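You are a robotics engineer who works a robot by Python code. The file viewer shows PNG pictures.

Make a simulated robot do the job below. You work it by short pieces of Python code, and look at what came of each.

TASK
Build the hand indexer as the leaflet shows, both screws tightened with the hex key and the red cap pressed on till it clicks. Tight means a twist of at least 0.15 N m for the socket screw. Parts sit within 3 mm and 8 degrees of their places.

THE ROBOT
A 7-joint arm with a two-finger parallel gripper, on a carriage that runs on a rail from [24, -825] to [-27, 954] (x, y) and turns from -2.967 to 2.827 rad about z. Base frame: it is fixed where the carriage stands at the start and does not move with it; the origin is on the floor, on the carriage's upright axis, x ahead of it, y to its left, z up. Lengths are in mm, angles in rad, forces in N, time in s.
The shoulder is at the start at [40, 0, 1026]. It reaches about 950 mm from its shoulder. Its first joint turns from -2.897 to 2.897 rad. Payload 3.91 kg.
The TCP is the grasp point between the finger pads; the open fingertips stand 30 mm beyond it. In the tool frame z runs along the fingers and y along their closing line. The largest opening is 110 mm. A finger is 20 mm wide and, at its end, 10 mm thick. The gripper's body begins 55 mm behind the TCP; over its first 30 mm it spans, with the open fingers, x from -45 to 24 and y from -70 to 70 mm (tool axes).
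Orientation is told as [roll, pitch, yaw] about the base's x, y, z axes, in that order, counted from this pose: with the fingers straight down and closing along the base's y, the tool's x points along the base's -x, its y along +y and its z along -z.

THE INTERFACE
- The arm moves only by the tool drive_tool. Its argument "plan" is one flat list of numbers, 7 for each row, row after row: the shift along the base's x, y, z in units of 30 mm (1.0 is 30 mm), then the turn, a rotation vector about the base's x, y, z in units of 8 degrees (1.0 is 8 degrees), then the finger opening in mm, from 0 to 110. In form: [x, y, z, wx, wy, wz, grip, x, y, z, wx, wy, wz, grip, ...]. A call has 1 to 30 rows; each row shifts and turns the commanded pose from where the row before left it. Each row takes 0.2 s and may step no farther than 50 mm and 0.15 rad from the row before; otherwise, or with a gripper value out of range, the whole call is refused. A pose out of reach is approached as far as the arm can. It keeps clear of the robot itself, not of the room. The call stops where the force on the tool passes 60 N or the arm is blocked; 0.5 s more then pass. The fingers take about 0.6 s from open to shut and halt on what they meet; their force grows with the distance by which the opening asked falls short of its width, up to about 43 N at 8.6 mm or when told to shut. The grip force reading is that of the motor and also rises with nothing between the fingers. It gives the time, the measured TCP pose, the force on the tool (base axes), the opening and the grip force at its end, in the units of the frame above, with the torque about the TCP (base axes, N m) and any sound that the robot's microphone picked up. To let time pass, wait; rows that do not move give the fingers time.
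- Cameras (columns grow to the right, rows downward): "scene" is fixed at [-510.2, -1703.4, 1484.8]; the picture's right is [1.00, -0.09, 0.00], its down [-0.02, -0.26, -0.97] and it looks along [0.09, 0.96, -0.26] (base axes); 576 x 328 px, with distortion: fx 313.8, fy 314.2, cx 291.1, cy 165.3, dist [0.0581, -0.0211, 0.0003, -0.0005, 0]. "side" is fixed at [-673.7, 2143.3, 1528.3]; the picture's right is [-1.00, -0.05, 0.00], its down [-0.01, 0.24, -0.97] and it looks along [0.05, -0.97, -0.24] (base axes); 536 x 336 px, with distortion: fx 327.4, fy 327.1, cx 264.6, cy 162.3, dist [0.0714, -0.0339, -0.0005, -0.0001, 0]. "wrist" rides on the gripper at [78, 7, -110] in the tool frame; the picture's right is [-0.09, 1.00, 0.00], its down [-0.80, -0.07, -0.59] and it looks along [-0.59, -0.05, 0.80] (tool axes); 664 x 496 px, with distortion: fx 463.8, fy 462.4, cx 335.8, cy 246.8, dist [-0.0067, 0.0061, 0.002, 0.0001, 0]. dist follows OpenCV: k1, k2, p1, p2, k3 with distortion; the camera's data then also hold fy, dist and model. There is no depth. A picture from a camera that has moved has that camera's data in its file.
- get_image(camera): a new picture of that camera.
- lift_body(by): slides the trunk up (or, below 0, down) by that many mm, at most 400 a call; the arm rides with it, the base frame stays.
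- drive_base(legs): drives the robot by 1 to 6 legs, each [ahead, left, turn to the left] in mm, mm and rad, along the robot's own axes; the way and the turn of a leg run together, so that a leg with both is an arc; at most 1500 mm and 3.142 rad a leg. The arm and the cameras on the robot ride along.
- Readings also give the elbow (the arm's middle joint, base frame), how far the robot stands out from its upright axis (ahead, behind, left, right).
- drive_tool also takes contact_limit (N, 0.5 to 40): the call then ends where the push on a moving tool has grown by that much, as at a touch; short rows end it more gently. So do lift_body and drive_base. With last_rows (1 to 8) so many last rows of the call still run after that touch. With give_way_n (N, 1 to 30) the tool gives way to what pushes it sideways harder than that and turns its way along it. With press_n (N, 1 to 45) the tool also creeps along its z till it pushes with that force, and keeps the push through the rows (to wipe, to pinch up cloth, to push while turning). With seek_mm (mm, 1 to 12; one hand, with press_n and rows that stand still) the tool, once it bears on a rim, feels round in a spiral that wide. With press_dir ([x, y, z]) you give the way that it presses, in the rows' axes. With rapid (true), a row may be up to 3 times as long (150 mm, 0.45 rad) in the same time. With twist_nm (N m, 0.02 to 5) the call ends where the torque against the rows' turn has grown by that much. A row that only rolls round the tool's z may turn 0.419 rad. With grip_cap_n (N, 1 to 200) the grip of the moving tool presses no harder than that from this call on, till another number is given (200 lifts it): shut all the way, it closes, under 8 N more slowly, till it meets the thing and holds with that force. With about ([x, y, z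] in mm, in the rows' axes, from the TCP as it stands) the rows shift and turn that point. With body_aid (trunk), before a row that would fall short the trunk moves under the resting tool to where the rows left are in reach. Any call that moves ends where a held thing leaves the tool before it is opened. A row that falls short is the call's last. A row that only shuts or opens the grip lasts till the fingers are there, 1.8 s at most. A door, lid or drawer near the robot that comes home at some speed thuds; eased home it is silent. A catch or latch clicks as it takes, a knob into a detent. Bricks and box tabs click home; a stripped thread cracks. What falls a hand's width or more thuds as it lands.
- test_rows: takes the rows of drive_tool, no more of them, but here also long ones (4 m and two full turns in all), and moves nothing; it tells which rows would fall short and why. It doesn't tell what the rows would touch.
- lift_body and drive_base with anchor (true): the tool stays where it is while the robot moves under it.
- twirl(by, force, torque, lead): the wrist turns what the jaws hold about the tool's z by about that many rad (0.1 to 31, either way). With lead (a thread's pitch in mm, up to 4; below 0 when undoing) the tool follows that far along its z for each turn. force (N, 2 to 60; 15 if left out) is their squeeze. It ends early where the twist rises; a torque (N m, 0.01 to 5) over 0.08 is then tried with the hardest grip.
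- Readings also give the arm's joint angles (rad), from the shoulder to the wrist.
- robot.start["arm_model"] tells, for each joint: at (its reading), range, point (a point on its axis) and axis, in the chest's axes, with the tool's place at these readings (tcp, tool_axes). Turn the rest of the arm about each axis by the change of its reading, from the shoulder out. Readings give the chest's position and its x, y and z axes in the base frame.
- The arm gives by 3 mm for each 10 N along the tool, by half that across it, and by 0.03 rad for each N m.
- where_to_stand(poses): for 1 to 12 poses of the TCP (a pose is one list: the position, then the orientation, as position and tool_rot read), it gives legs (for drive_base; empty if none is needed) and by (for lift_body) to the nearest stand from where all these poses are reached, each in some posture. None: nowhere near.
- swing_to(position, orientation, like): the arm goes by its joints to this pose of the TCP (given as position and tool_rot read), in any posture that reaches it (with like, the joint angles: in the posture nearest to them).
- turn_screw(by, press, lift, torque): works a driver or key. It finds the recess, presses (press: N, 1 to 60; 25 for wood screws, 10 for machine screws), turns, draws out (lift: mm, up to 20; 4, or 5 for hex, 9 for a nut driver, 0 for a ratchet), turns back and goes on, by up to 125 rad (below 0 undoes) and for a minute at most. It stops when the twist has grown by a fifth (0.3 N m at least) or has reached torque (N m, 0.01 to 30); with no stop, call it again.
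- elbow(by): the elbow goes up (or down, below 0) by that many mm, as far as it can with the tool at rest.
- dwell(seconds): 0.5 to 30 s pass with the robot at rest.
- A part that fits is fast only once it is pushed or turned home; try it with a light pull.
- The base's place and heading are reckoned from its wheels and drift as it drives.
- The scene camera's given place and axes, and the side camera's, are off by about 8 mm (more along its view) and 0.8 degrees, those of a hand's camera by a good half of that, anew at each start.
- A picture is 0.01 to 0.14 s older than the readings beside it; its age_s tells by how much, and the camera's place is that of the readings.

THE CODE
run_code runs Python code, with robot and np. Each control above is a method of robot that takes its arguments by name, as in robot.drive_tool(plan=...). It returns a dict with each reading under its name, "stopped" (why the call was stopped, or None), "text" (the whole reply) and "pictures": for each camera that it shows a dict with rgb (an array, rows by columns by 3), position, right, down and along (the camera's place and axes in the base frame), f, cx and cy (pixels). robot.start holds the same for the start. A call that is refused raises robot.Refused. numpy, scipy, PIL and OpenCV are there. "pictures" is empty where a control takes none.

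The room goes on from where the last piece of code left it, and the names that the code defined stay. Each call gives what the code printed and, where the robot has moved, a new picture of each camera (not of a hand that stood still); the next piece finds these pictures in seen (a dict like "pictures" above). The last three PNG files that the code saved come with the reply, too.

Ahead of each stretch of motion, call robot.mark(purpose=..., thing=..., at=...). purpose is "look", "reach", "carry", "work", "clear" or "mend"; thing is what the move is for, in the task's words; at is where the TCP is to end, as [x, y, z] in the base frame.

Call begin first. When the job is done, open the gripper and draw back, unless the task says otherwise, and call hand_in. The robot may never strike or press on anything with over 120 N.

Request:
begin()

```text
The code runs in /workdir/runs/start0.
time: 0.0
position: [366.8, -291.7, 1183.0]
tool_rot: [0.0, -0.001, -0.001]
force: [-0.5, 0.7, -0.1]
ft_torque: [-0.01, -0.03, -0.03]
finger_gap: 110.3
grasp_force: 0.1
joint angles: [0.845, 0.106, 0.126, 1.602, -0.014, 1.435, -0.717]
elbow: [94.0, -54.1, 1399.4]
trunk travel left (down, up): [-471.0, 119.0]
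robot x, y, heading: [0.0, 0.5, -0.004]
stands out: [422.0, 209.0, 1168.0, 1038.0]
chest position: [0.6, 0.5, 1027.1]
chest axes: [[1.0, 0.0, 0.0], [0.0, 1.0, 0.0], [0.0, 0.0, 1.0]]
at 0 s; pictures: scene, wrist, side
```

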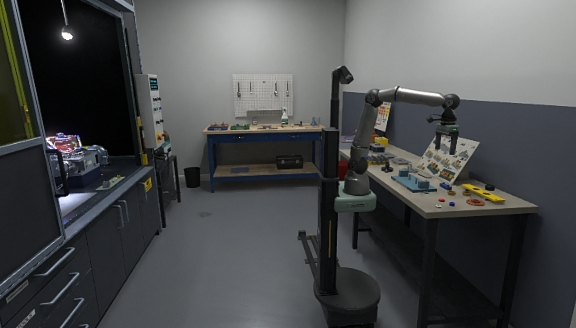

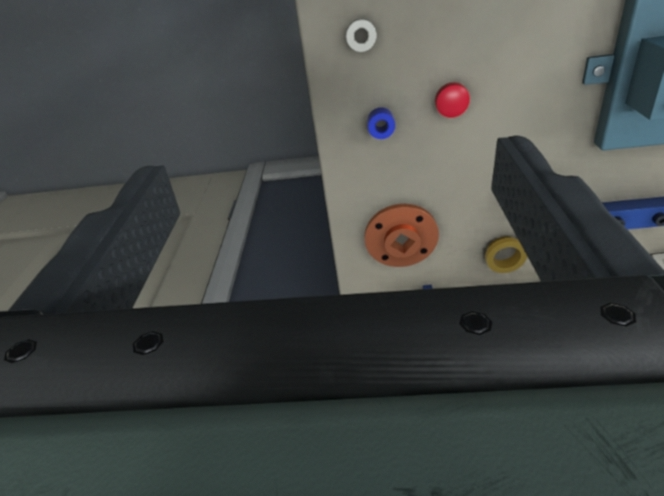

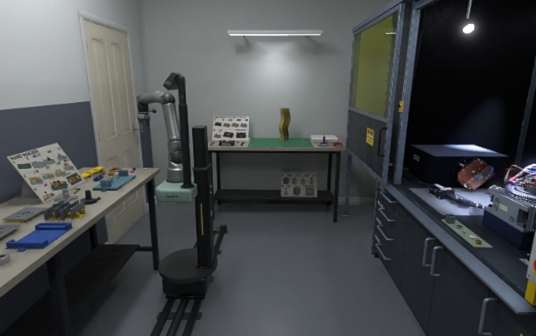

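```python
from PIL import Image
import cv2
s=robot.start
print({k:v for k,v in s.items() if k not in('pictures',)})
for c,p in s['pictures'].items():
    print(c,{k:v for k,v in p.items() if k!='rgb'})
def crop(p,box,sc,name):
    im=Image.fromarray(p['rgb'] if isinstance(p,dict) else p).crop(box)
    im=im.resize((int(im.width*sc),int(im.height*sc)),Image.LANCZOS); im.save(name)
crop(s['pictures']['scene'],(330,80,550,240),5,'a.png')
crop(s['pictures']['side'],(0,90,200,270),5,'b.png')
```

```text
{'stopped': None, 'text': 'time: 0.0\nposition: [366.8, -291.7, 1183.0]\ntool_rot: [0.0, -0.001, -0.001]\nforce: [-0.5, 0.7, -0.1]\nft_torque: [-0.01, -0.03, -0.03]\nfinger_gap: 110.3\ngrasp_force: 0.1\njoint angles: [0.845, 0.106, 0.126, 1.602, -0.014, 1.435, -0.717]\nelbow: [94.0, -54.1, 1399.4]\ntrunk travel left (down, up): [-471.0, 119.0]\nrobot x, y, heading: [0.0, 0.5, -0.004]\nstands out: [422.0, 209.0, 1168.0, 1038.0]\nchest position: [0.6, 0.5, 1027.1]\nchest axes: [[1.0, 0.0, 0.0], [0.0, 1.0, 0.0], [0.0, 0.0, 1.0]]', 'time': 0.0, 'position': [366.8, -291.7, 1183.0], 'tool_rot': [0.0, -0.001, -0.001], 'force': [-0.5, 0.7, -0.1], 'ft_torque': [-0.01, -0.03, -0.03], 'finger_gap': 110.3, 'grasp_force': 0.1, 'joint angles': [0.845, 0.106, 0.126, 1.602, -0.014, 1.435, -0.717], 'elbow': [94.0, -54.1, 1399.4], 'trunk travel left (down, up)': [-471.0, 119.0], 'robot x, y, heading': [0.0, 0.5, -0.004], 'stands out': [422.0, 209.0, 1168.0, 1038.0], 'chest position': [0.6, 0.5, 1027.1], 'chest axes': [[1.0, 0.0, 0.0], [0.0, 1.0, 0.0], [0.0, 0.0, 1.0]], 'arm_model': {'at': [0.84509, 0.10577, 0.12619, 1.60256, -0.01326, 1.43396, -0.71768], 'range': [[-2.86234, 2.86234], [-1.46608, 2.05949], [-2.56563, 2.56563], [0.03491, 2.56563], [-2.86234, 2.86234], [-2.00713, 2.00713], [-3.00197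, 3.00197]], 'point': [[40.0, 0.0, -160.0], [40.0, 0.0, 0.0], [48.0, -9.0, 113.4], [94.9, -54.8, 373.9], [184.5, -133.6, 395.7], [367.1, -293.1, 362.3], [367.1, -293.1, 292.3]], 'axis': [[0.0, 0.0, -1.0], [0.748, 0.6637, 0.0], [0.0701, -0.079, 0.9944], [0.6591, 0.752, 0.0133], [0.7462, -0.6516, -0.1362], [0.6578, 0.7532, 0.0001], [0.0001, 0.0, -1.0]], 'slides': [False, False, False, False, False, False, False], 'tcp': [367.2, -293.1, 157.3], 'tool_axes': [[-1.0, 0.0001, -0.0001], [0.0001, 1.0, 0.0], [0.0001, 0.0, -1.0]]}}
scene {'position': array([ -510.2, -1703.4,  1484.8]), 'right': array([ 0.9956, -0.0941,  0.    ]), 'down': array([-0.0246, -0.2597, -0.9654]), 'along': array([ 0.0908,  0.9611, -0.2609]), 'f': 313.8, 'cx': 291.1, 'cy': 165.3, 'fy': 314.2, 'dist': array([ 0.0581, -0.0211,  0.0003, -0.0005,  0.    ]), 'model': 'radial', 'age_s': 0.049}
wrist {'position': array([ 288.4, -286.7, 1293.8]), 'right': array([ 8.780e-02,  9.961e-01, -5.000e-04]), 'down': array([ 0.8021, -0.0703,  0.5931]), 'along': array([ 0.5908, -0.0525, -0.8051]), 'f': 463.8, 'cx': 335.8, 'cy': 246.8, 'fy': 462.4, 'dist': array([-0.0067,  0.0061,  0.002 ,  0.0001,  0.    ]), 'model': 'radial', 'age_s': 0.036}
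side {'position': array([-673.7, 2143.3, 1528.3]), 'right': array([-0.9987, -0.05  ,  0.    ]), 'down': array([-0.0119,  0.2367, -0.9715]), 'along': array([ 0.0486, -0.9703, -0.237 ]), 'f': 327.4, 'cx': 264.6, 'cy': 162.3, 'fy': 327.1, 'dist': array([ 0.0714, -0.0339, -0.0005, -0.0001,  0.    ]), 'model': 'radial', 'age_s': 0.044}
at 0 s; pictures: a.png, b.png
```

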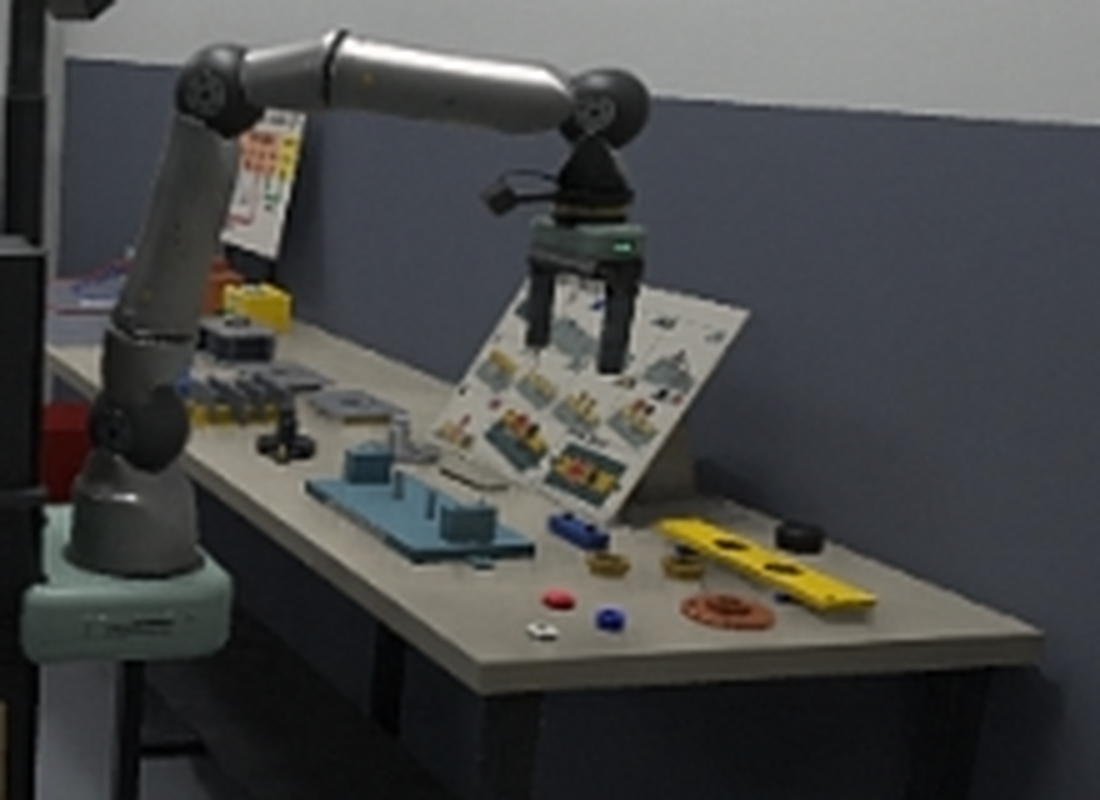

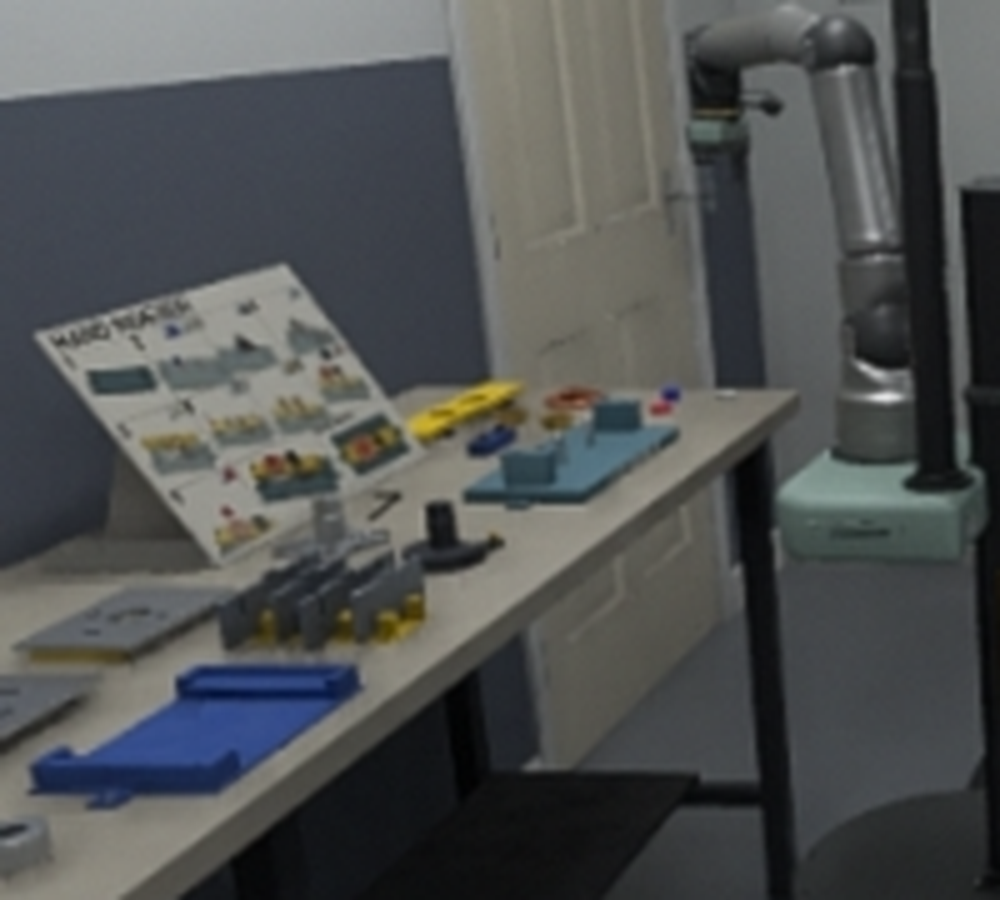

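```python
from scipy.spatial.transform import Rotation as Rot
np.set_printoptions(precision=3,suppress=True)
def K(p): return np.array([[p['f'],0,p['cx']],[0,p['fy'],p['cy']],[0,0,1.]])
def Rc(p): return np.array([p['right'],p['down'],p['along']]).T
def ray(p,u,v):
    n=cv2.undistortPoints(np.array([[[u,v]]],float),K(p),np.array(p['dist']))[0,0]
    d=Rc(p)@np.array([n[0],n[1],1]); return np.array(p['position'],float),d/np.linalg.norm(d)
def atz(p,u,v,z):
    o,d=ray(p,u,v); return o+d*(z-o[2])/d[2]
def proj(p,X):
    X=np.atleast_2d(np.array(X,float)); c=(X-p['position'])@Rc(p)
    return cv2.projectPoints(c,np.zeros(3),np.zeros(3),K(p),np.array(p['dist']))[0][:,0]
def tri(*obs):
    A=np.zeros((3,3));b=np.zeros(3);L=[]
    for p,u,v in obs:
        o,d=ray(p,u,v);M=np.eye(3)-np.outer(d,d);A+=M;b+=M@o;L.append((M,o))
    X=np.linalg.solve(A,b); return X,[round(float(np.linalg.norm(M@(X-o))),2) for M,o in L]
P0=s['pictures'];sc,sd,w0=P0['scene'],P0['side'],P0['wrist']
A=lambda u,v:(sc,330+u/5-.5,80+v/5-.5)
B=lambda u,v:(sd,u/5-.5,90+v/5-.5)
print('red',tri(A(558,599),B(661,408),(w0,452,99)))
print('blue',tri(A(610,620),B(670,394),(w0,381,123)))
print('white',tri(A(542,631),B(726,394),(w0,361,35)))
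print('orange',tri(A(728,610),B(573,400),(w0,401,235)))
print('leaf TR',tri(A(750,312),B(286,263)))
print('leaf BR',tri(A(612,522),B(427,455)))
print('leaf BL',tri(A(418,438),B(218,565)))
print('black top',tri(A(287,412),B(440,505)))
print('grey top',tri(A(400,415),B(329,503)))
print('post1',tri(A(368,452),B(529,452)))
print('post2',tri(A(468,508),B(617,403)))
```

```text
red (array([ 438.515, -195.149,  872.328]), [5.21, 4.63, 1.65])
blue (array([ 454.464, -261.409,  875.517]), [5.87, 5.37, 2.33])
white (array([ 375.328, -276.012,  872.365]), [6.29, 5.57, 3.12])
orange (array([ 592.353, -241.355,  870.922]), [2.69, 4.77, 3.07])
leaf TR (array([ 787.965,   57.966, 1130.239]), [7.9, 7.9])
leaf BR (array([646.314,  45.869, 870.554]), [3.89, 3.89])
leaf BL (array([616.061, 475.27 , 867.857]), [12.94, 12.94])
black top (array([393.284, 428.823, 924.656]), [12.53, 12.53])
grey top (array([542.542, 396.764, 919.509]), [6.32, 6.32])
post1 (array([412.537, 209.915, 923.158]), [8.77, 8.77])
post2 (array([420.087, -33.545, 922.814]), [6.45, 6.45])
at 0 s; pictures: none, as the robot has not moved
```

```python
import pickle
R0=np.diag([-1.,1,-1])
st={'r':s}
def RR(rpy): return Rot.from_euler('xyz',rpy)
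def cur():
    r=st['r']; return np.array(r['position'],float),RR(r['tool_rot'])
st['g']=110
def rep(r):
    print({k:r.get(k) for k in('time','position','tool_rot','force','ft_torque','finger_gap','grasp_force','stopped')}, 'J',r.get('joint angles'))
    extra=[l for l in r['text'].split('\n') if l.split(':')[0] not in('time','position','tool_rot','force','ft_torque','finger_gap','grasp_force','joint angles','elbow','trunk travel left (down, up)','robot x, y, heading','stands out','chest position','chest axes')]
    if extra: print('   ',extra)
def rows_for(wps,step=40,astep=0.13,ease=True):
    # wps: list of (pos, rpy or Rotation or None, grip or None)
    p,R=cur(); g=st['g']; rows=[]
    for i,(q,o,gg) in enumerate(wps):
        q=np.array(q,float); Q=R if o is None else (o if isinstance(o,Rot) else RR(o))
        gg=g if gg is None else gg
        d=q-p; w=(Q*R.inv()).as_rotvec()
        n=max(1,int(np.ceil(max(np.linalg.norm(d)/step,np.linalg.norm(w)/astep))))
        wt=np.ones(n)
        if ease and n>=2:
            if i==0: wt=np.r_[0.5,wt]
            if i==len(wps)-1: wt=np.r_[wt,0.5]
        wt=wt/wt.sum()
        for a in wt: rows.append([*(d*a/30),*(np.degrees(w)*a/8),gg])
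        p,R,g=q,Q,gg
    return rows,g
def go(wps,step=40,astep=0.13,ease=True,quiet=False,**kw):
    rows,g=rows_for(wps,step,astep,ease)
    for i in range(0,len(rows),30):
        r=robot.drive_tool(plan=[float(x) for row in rows[i:i+30] for x in row],**kw); st['r']=r
        if r['stopped']: break
    st['g']=g
    if not quiet: rep(r)
    return r
def test(wps):
    rows,g=rows_for(wps,400,1.0,False); print(robot.test_rows(plan=[float(x) for row in rows for x in row])['text'])
V={}
def snap(name,n=4):
    ims=[]
    for i in range(n):
        r=robot.get_image(camera='wrist'); p=r['pictures']['wrist']; ims.append(p['rgb'].astype(float))
    p=dict(p); p['rgb']=np.clip(np.mean(ims,0)+.5,0,255).astype(np.uint8)
    p['tcp']=np.array(st['r']['position']);p['rot']=np.array(st['r']['tool_rot']);p['gap']=st['r']['finger_gap']
    V[name]=p; pickle.dump(V,open('V.pkl','wb')); return p
r=robot.get_image(camera='wrist'); print(r.keys(), r['text'])
snap('v0')
robot.mark(purpose='look',thing='leaflet',at=[470,258,1190])
go([((410,20,1186),(0,-0.14,0),None)])
p=snap('v1'); crop(p,(0,0,664,330),2,'a.png')
go([((470,258,1190),(0,-0.52,0.06),None)])
p=snap('v2'); crop(p['rgb'][::-1,::-1].copy(),(0,166,664,496),2,'b.png')
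```

```text
dict_keys(['stopped', 'text', 'taken', 'pictures']) taken
{'time': 2.5, 'position': [408.9, 19.8, 1189.7], 'tool_rot': [0.0, -0.133, 0.002], 'force': [0.0, 0.4, 0.4], 'ft_torque': [0.01, 0.01, 0.03], 'finger_gap': 110.3, 'grasp_force': 0.0, 'stopped': None} J [0.499, -0.171, 0.478, 1.869, 0.086, 1.293, -0.042]
    ["joints allow a turn about the tool's z of: [4.014, -2.967]"]
{'time': 4.7, 'position': [470.7, 257.0, 1187.5], 'tool_rot': [0.0, -0.523, 0.055], 'force': [0.2, -0.5, -0.4], 'ft_torque': [-0.05, 0.04, 0.0], 'finger_gap': 110.3, 'grasp_force': 0.1, 'stopped': None} J [0.286, 0.073, 0.991, 1.745, -0.447, 0.965, 0.819]
    ["joints allow a turn about the tool's z of: [2.094, -4.363]"]
at 5 s; pictures: scene, wrist, side, a.png, b.png
```

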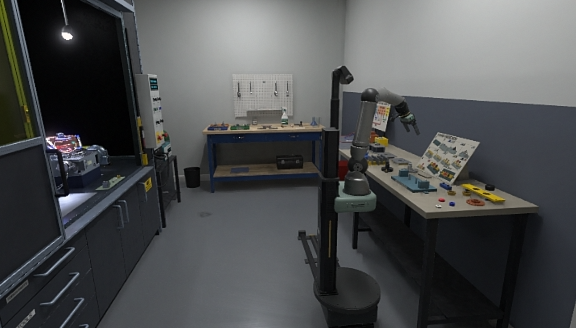

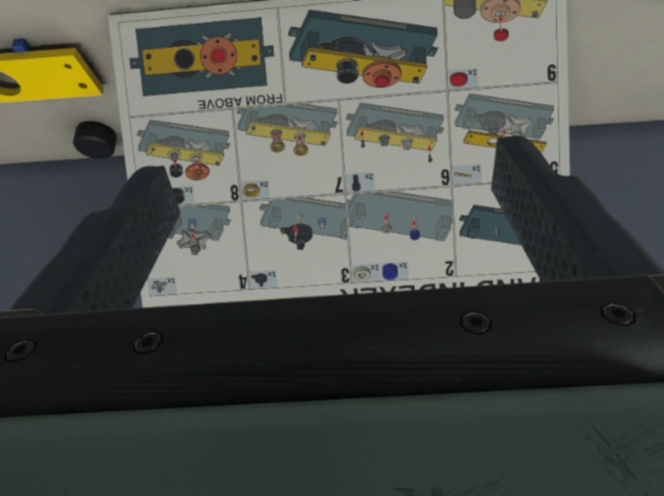

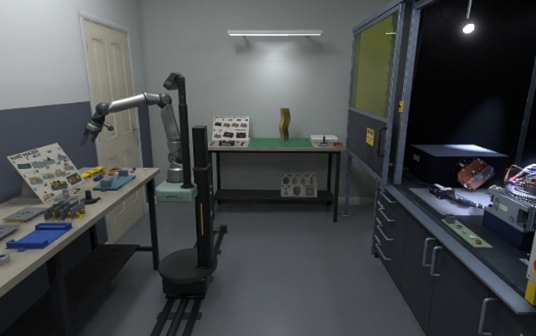

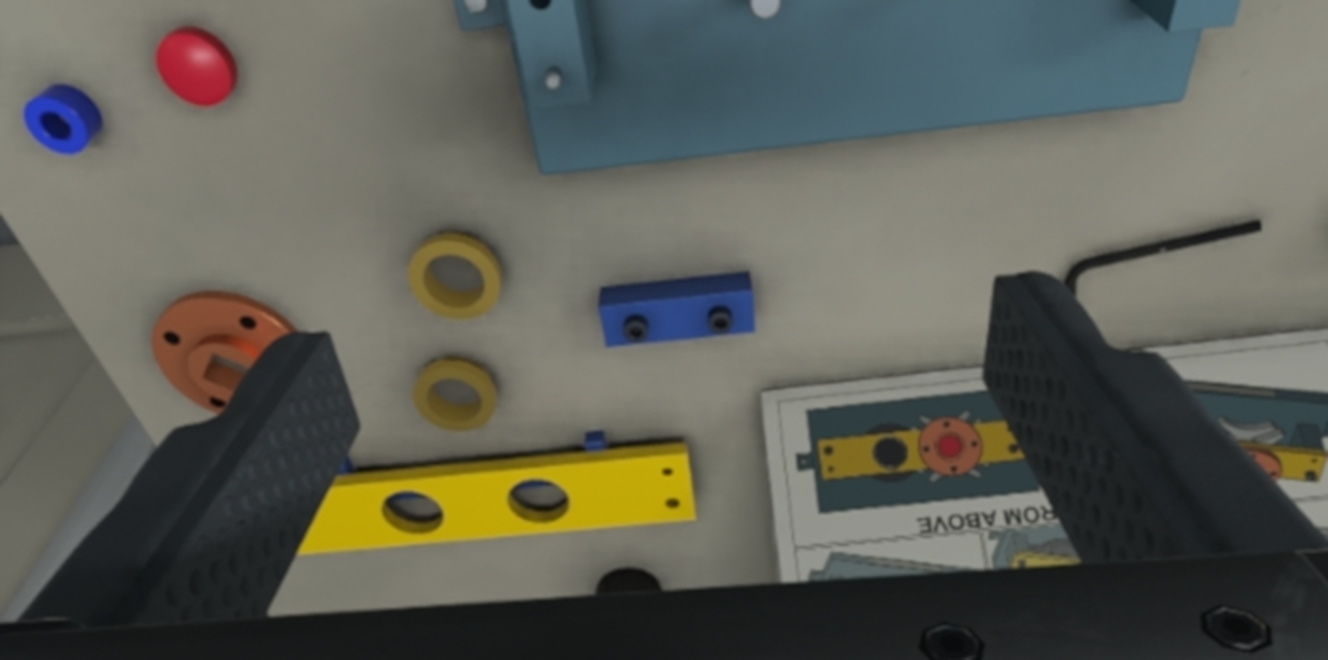

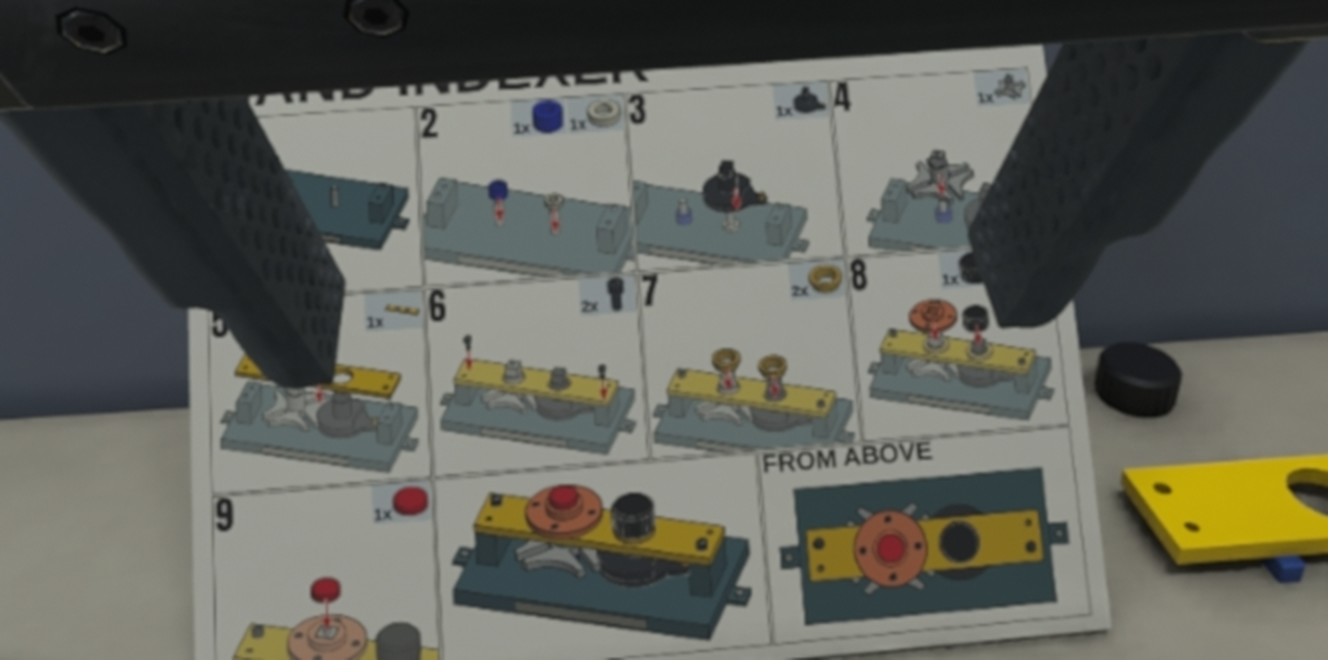

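```python
p=snap('v2',12)
im=p['rgb'][::-1,::-1].astype(float)
bl=cv2.GaussianBlur(im,(0,0),1.2); im=np.clip((im+1.2*(im-bl))/150,0,1)**0.8*255; im=im.astype(np.uint8)
crop(im,(200,190,430,310),6,'a.png')
crop(im,(400,190,560,400),6,'b.png')
crop(im,(210,380,560,496),4.5,'c.png')
```

```text
at 5 s; pictures: a.png, b.png, c.png
```

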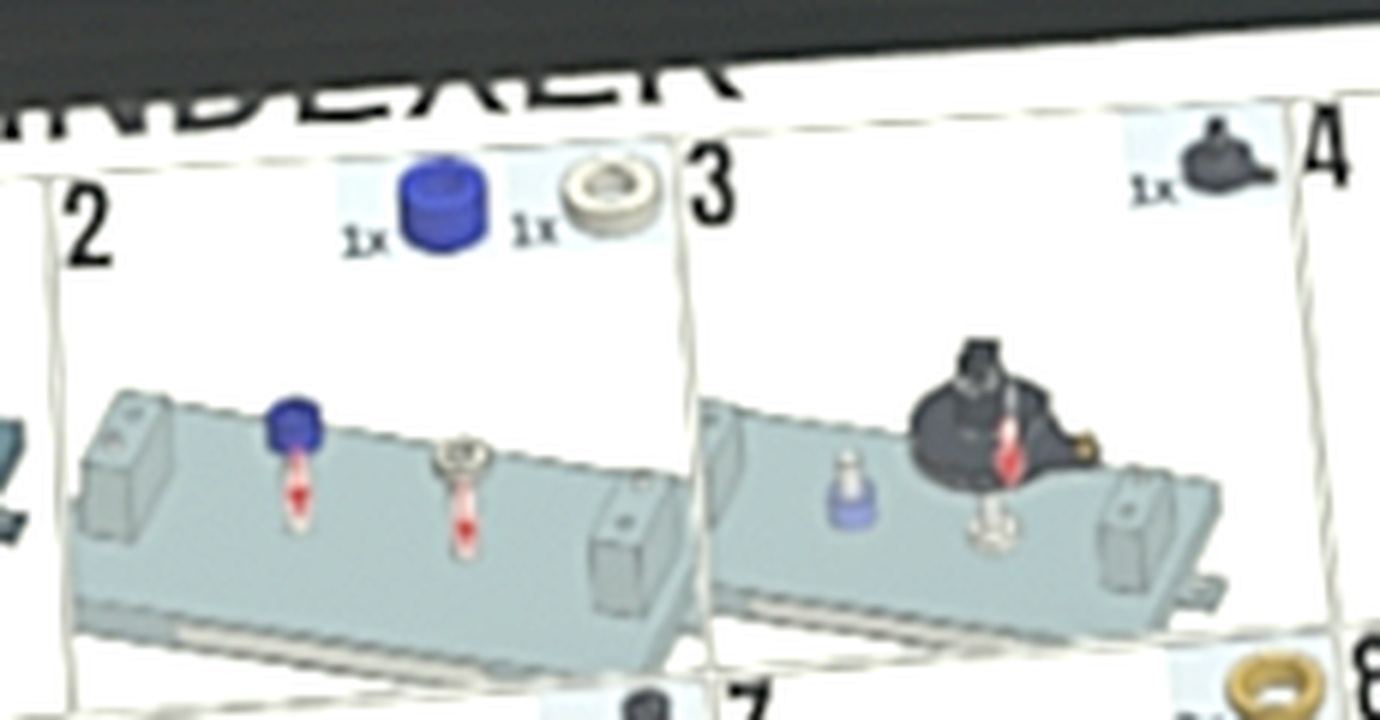

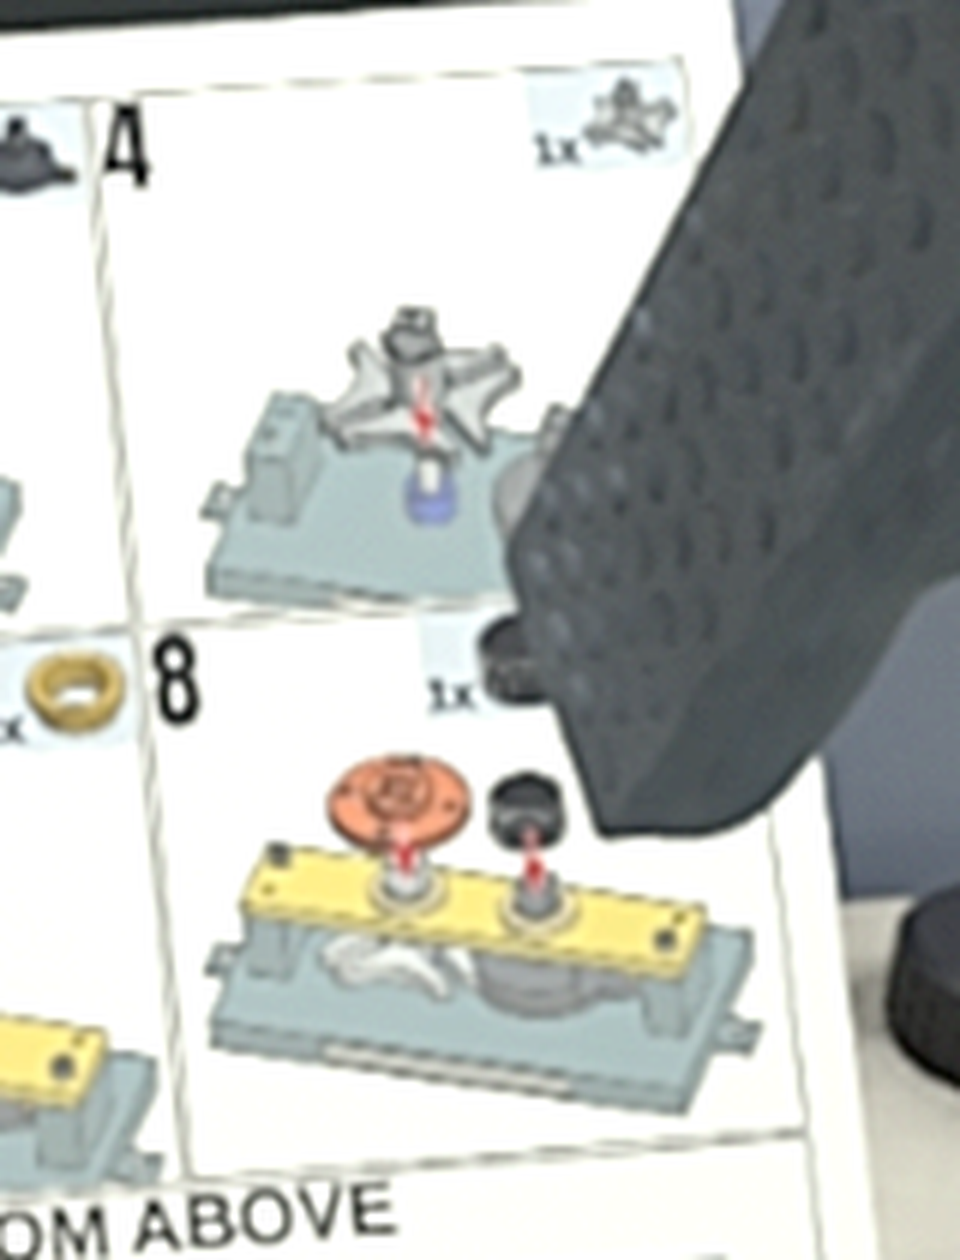

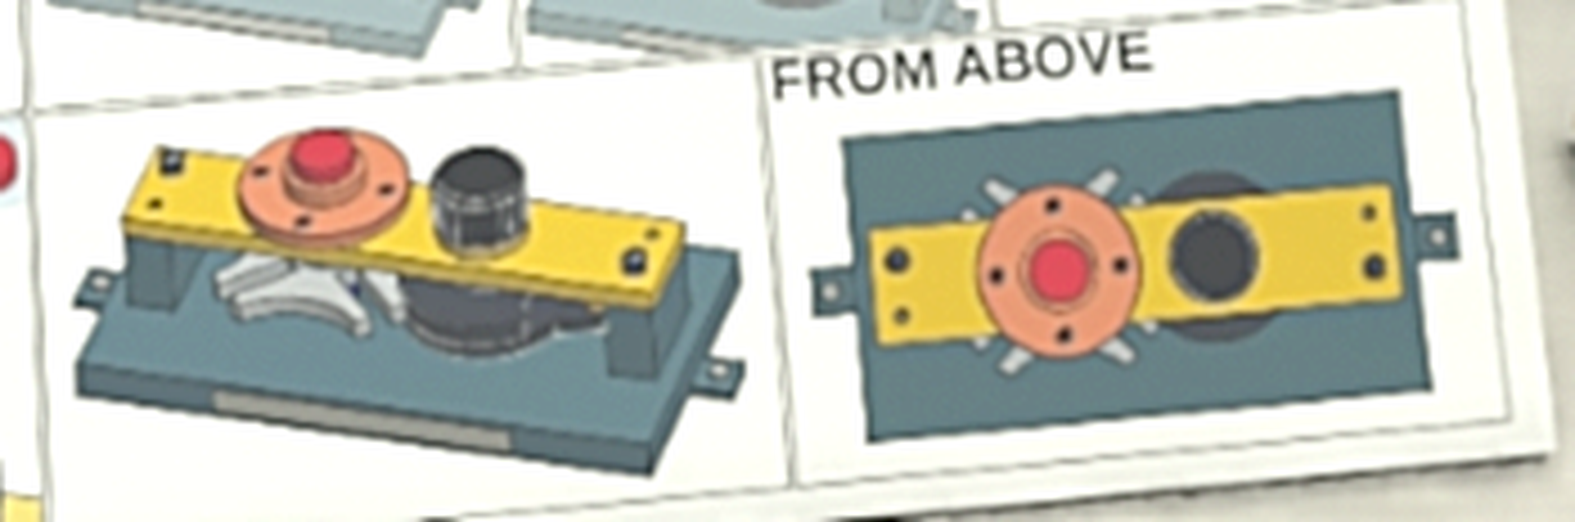

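```python
crop(im,(100,295,430,496),4.5,'a.png')
def avg(cam,n=10):
    ims=[robot.get_image(camera=cam)['pictures'][cam] for i in range(n)]
    p=dict(ims[0]);p['rgb']=np.mean([i['rgb'] for i in ims],0).astype(np.uint8);return p
sc=avg('scene');sd=avg('side')
def gam(a,g=0.6): return ((a/255.)**g*255).astype(np.uint8)
crop(gam(sc['rgb']),(375,150,515,220),10,'b.png')
crop(gam(sd['rgb']),(45,155,155,215),12,'c.png')
```

```text
at 5 s; pictures: a.png, b.png, c.png
```

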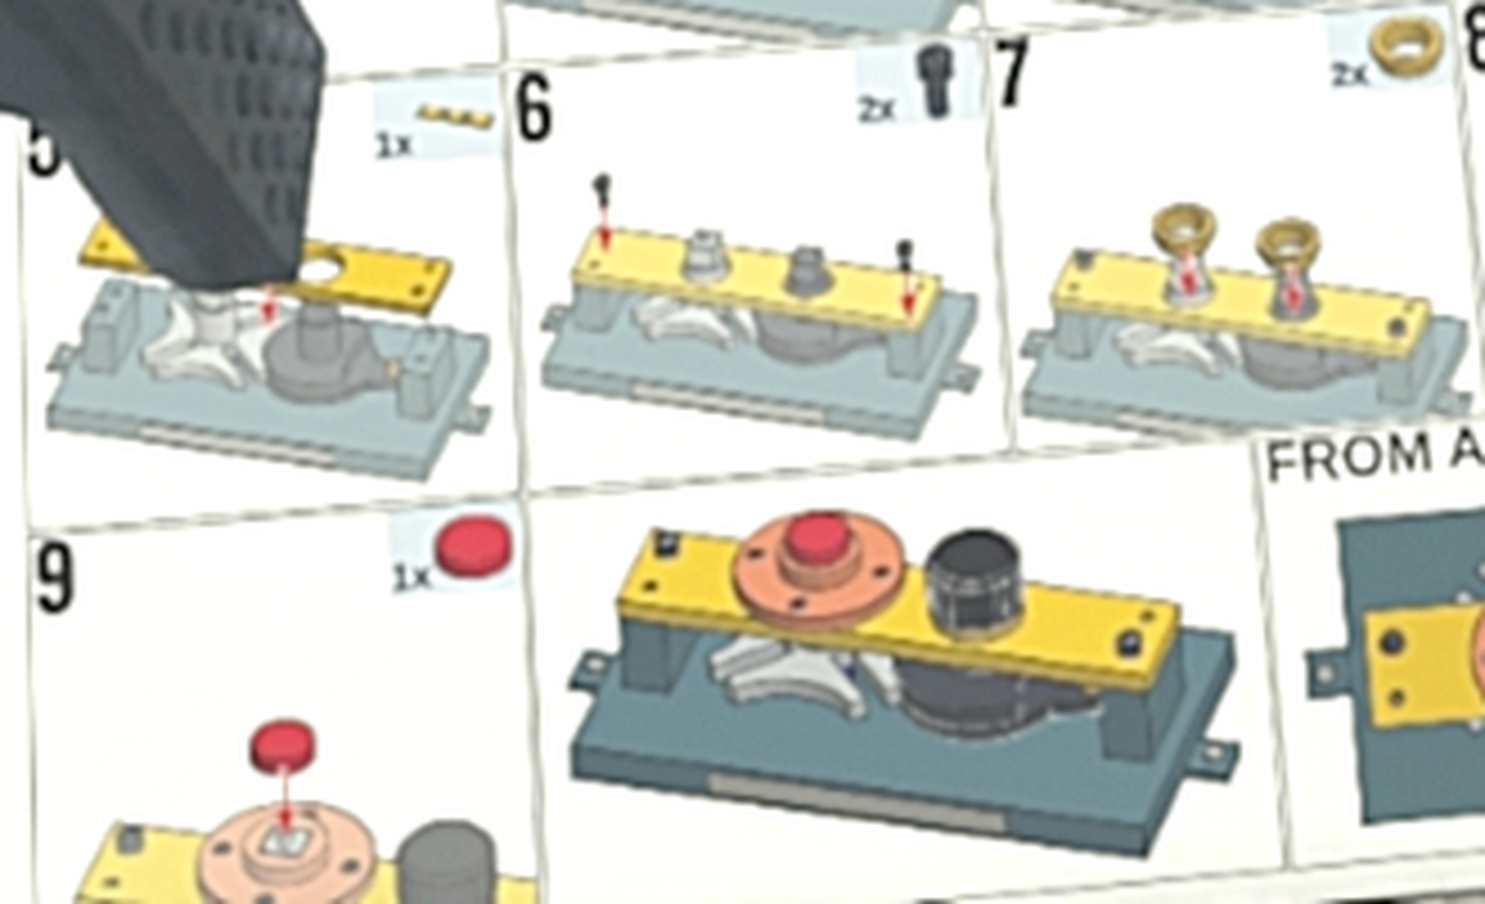

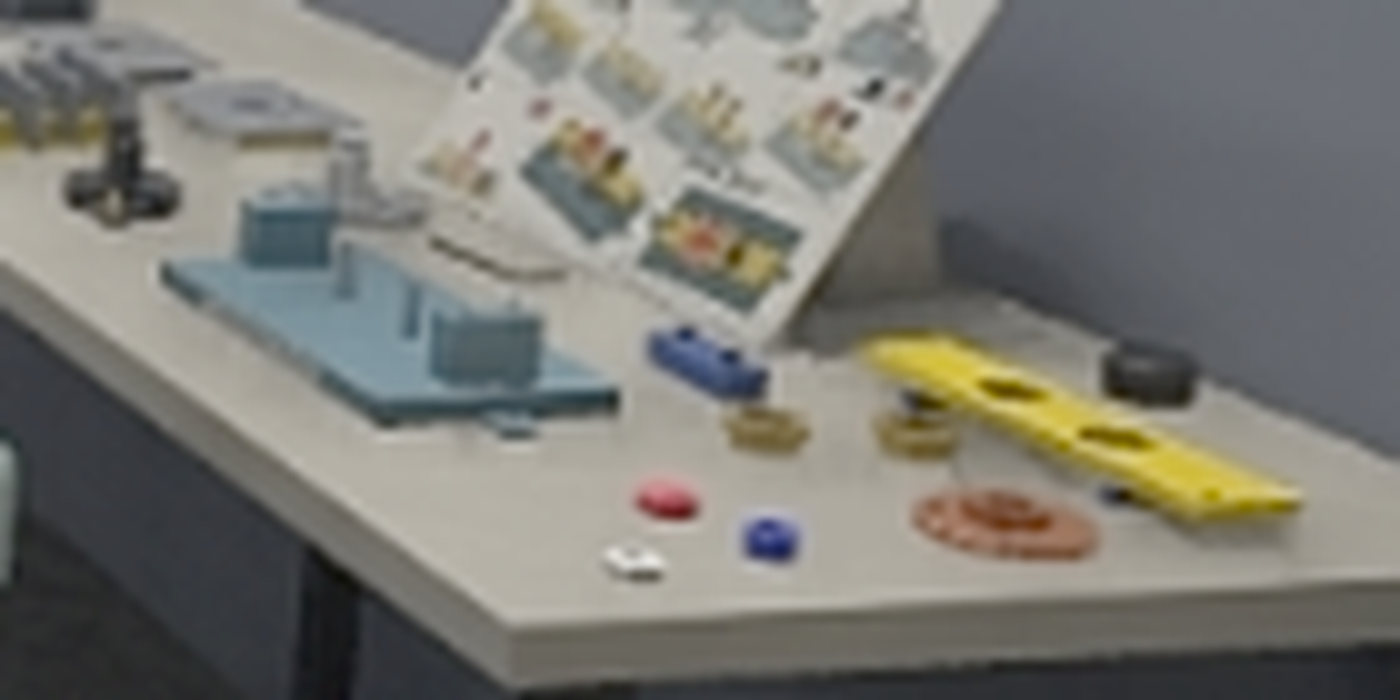

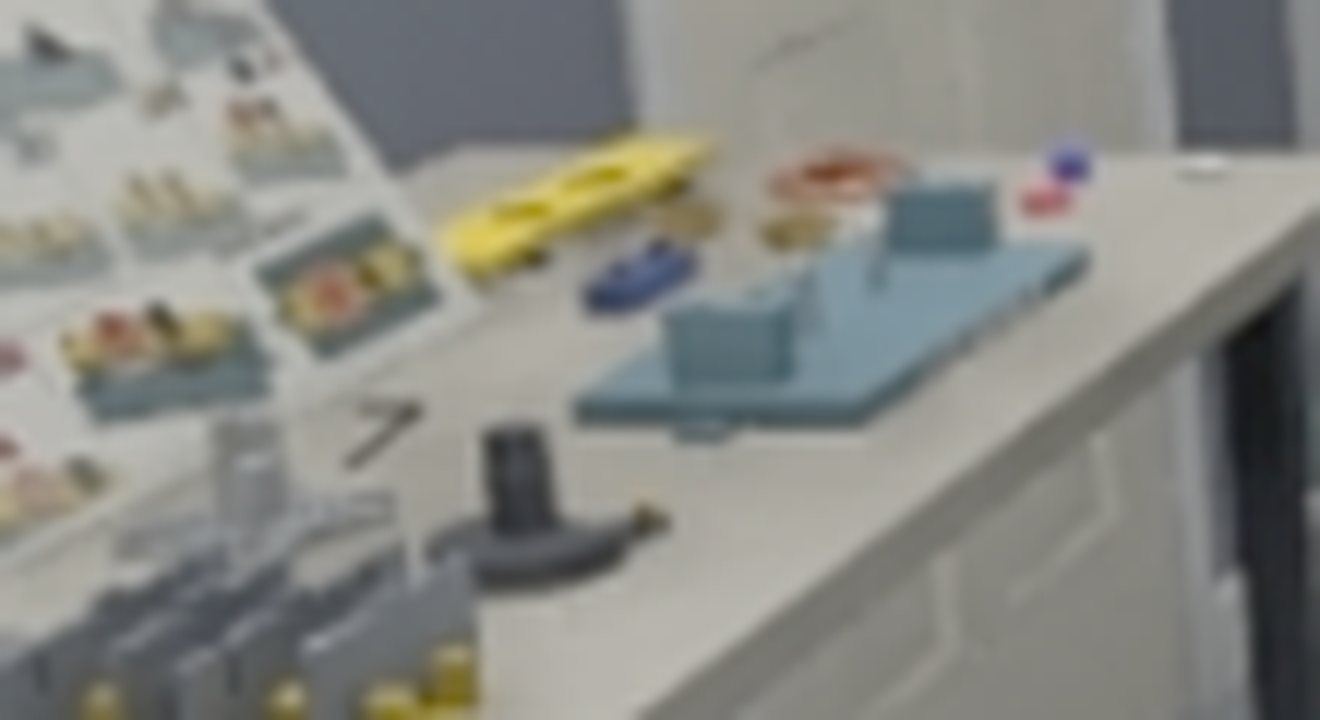

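```python
for k,p in V.items():
    Rt=RR(p['rot']).as_matrix()@R0
    print(k,Rt.T@(p['position']-p['tcp']),(Rt.T@Rc(p)).T.round(4).tolist())
for i in range(3):
    p=robot.get_image(camera='wrist')['pictures']['wrist'];print(p['position'],p['right'].tolist(),p['along'].tolist())
v0,v1,v2=V['v0'],V['v1'],V['v2']
h=lambda p,u,v:(p,u/2-.25,v/2-.25)
print('red',tri((v0,452.5,99.5),h(v1,196,66)))
print('blue top',tri((v0,380.5,125.5),h(v1,56,125)))
print('bush top',tri((v0,506,255),h(v1,454,278)))
for n,(u,v,z) in dict(shaft=(765,3,915),dowel=(552,80,925),hole=(540,0,920),bc1=(541,173,880),bc2=(1183,99,880),keytip=(1260,226,868),keybend=(1072,268,868),s1=(636,330,890),s2=(720,322,890),ye=(695,519,885)).items(): print(n,atz(*h(v1,u,v),z))
```

```text
v0 [  78.294    4.922 -110.878] [[-0.0868, 0.9962, 0.0006], [-0.8028, -0.0695, -0.5923], [-0.59, -0.0519, 0.8057]]
v1 [  78.092    6.984 -109.22 ] [[-0.0891, 0.996, 0.0001], [-0.8009, -0.0716, -0.5944], [-0.5922, -0.0531, 0.8041]]
v2 [  79.545    6.284 -108.771] [[-0.0869, 0.9961, 0.0007], [-0.8017, -0.0695, -0.5937], [-0.5914, -0.0522, 0.8047]]
[ 347.3  256.5 1242. ] [0.0208, 0.9988, 0.0428] [0.9158, -0.0019, -0.4017]
[ 347.3  256.5 1242. ] [0.0208, 0.9988, 0.0428] [0.9158, -0.0019, -0.4017]
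[ 347.3  256.5 1242. ] [0.0208, 0.9988, 0.0428] [0.9158, -0.0019, -0.4017]
red (array([ 444.955, -190.275,  860.021]), [1.0, 1.0])
blue top (array([ 461.167, -259.288,  868.98 ]), [1.0, 1.0])
bush top (array([ 594.379, -116.233,  863.674]), [31.43, 31.43])
shaft [426.845  55.992 915.   ]
dowel [443.765 -25.907 925.   ]
hole [416.994 -25.988 920.   ]
bc1 [500.151 -44.716 880.   ]
bc2 [492.054 239.903 880.   ]
keytip [564.9   302.952 868.   ]
keybend [580.582 214.491 868.   ]
s1 [582.825 -10.227 890.   ]
s2 [582.025  32.638 890.   ]
ye [728.572   9.909 885.   ]
at 5 s; pictures: none, as the robot has not moved
```

```python
robot.mark(purpose='reach',thing='blue spacer',at=[461,-259,893])
go([((385,190,1120),(0,0,0),None)])
p=snap('v3'); crop(gam(p['rgb'],.8),(0,0,664,330),2,'a.png')
go([((405,10,1040),(0,0,0),None)])
p=snap('v4'); crop(gam(p['rgb'],.8),(0,0,664,330),2,'b.png')
go([((440,-245,975),(0,0,0),60)])
p=snap('v5'); crop(gam(p['rgb'],.8),(0,0,664,330),2,'c.png')
```

```text
{'time': 6.6, 'position': [384.8, 189.7, 1119.8], 'tool_rot': [0.005, -0.005, 0.006], 'force': [0.1, 0.0, -0.1], 'ft_torque': [0.01, 0.0, 0.01], 'finger_gap': 110.3, 'grasp_force': 0.1, 'stopped': None} J [0.4, 0.007, 0.906, 1.899, -0.003, 1.234, 0.503]
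    ["joints allow a turn about the tool's z of: [2.443, -3.491]"]
{'time': 8.4, 'position': [403.5, 11.0, 1037.9], 'tool_rot': [-0.001, -0.001, 0.0], 'force': [0.3, 0.2, -0.5], 'ft_torque': [0.0, 0.0, -0.01], 'finger_gap': 110.3, 'grasp_force': 0.0, 'stopped': None} J [0.592, 0.009, 0.627, 2.135, -0.009, 0.997, 0.042]
    ["joints allow a turn about the tool's z of: [2.967, -2.967]"]
{'time': 10.6, 'position': [445.8, -246.0, 974.0], 'tool_rot': [-0.002, 0.004, -0.001], 'force': [0.6, -0.1, 0.1], 'ft_torque': [0.0, 0.01, 0.02], 'finger_gap': 60.2, 'grasp_force': 0.1, 'stopped': None} J [0.916, 0.386, 0.456, 1.876, -0.211, 0.93, -0.361]
    ["joints allow a turn about the tool's z of: [3.665, -3.316]"]
at 11 s; pictures: scene, wrist, side, a.png, b.png, c.png
```

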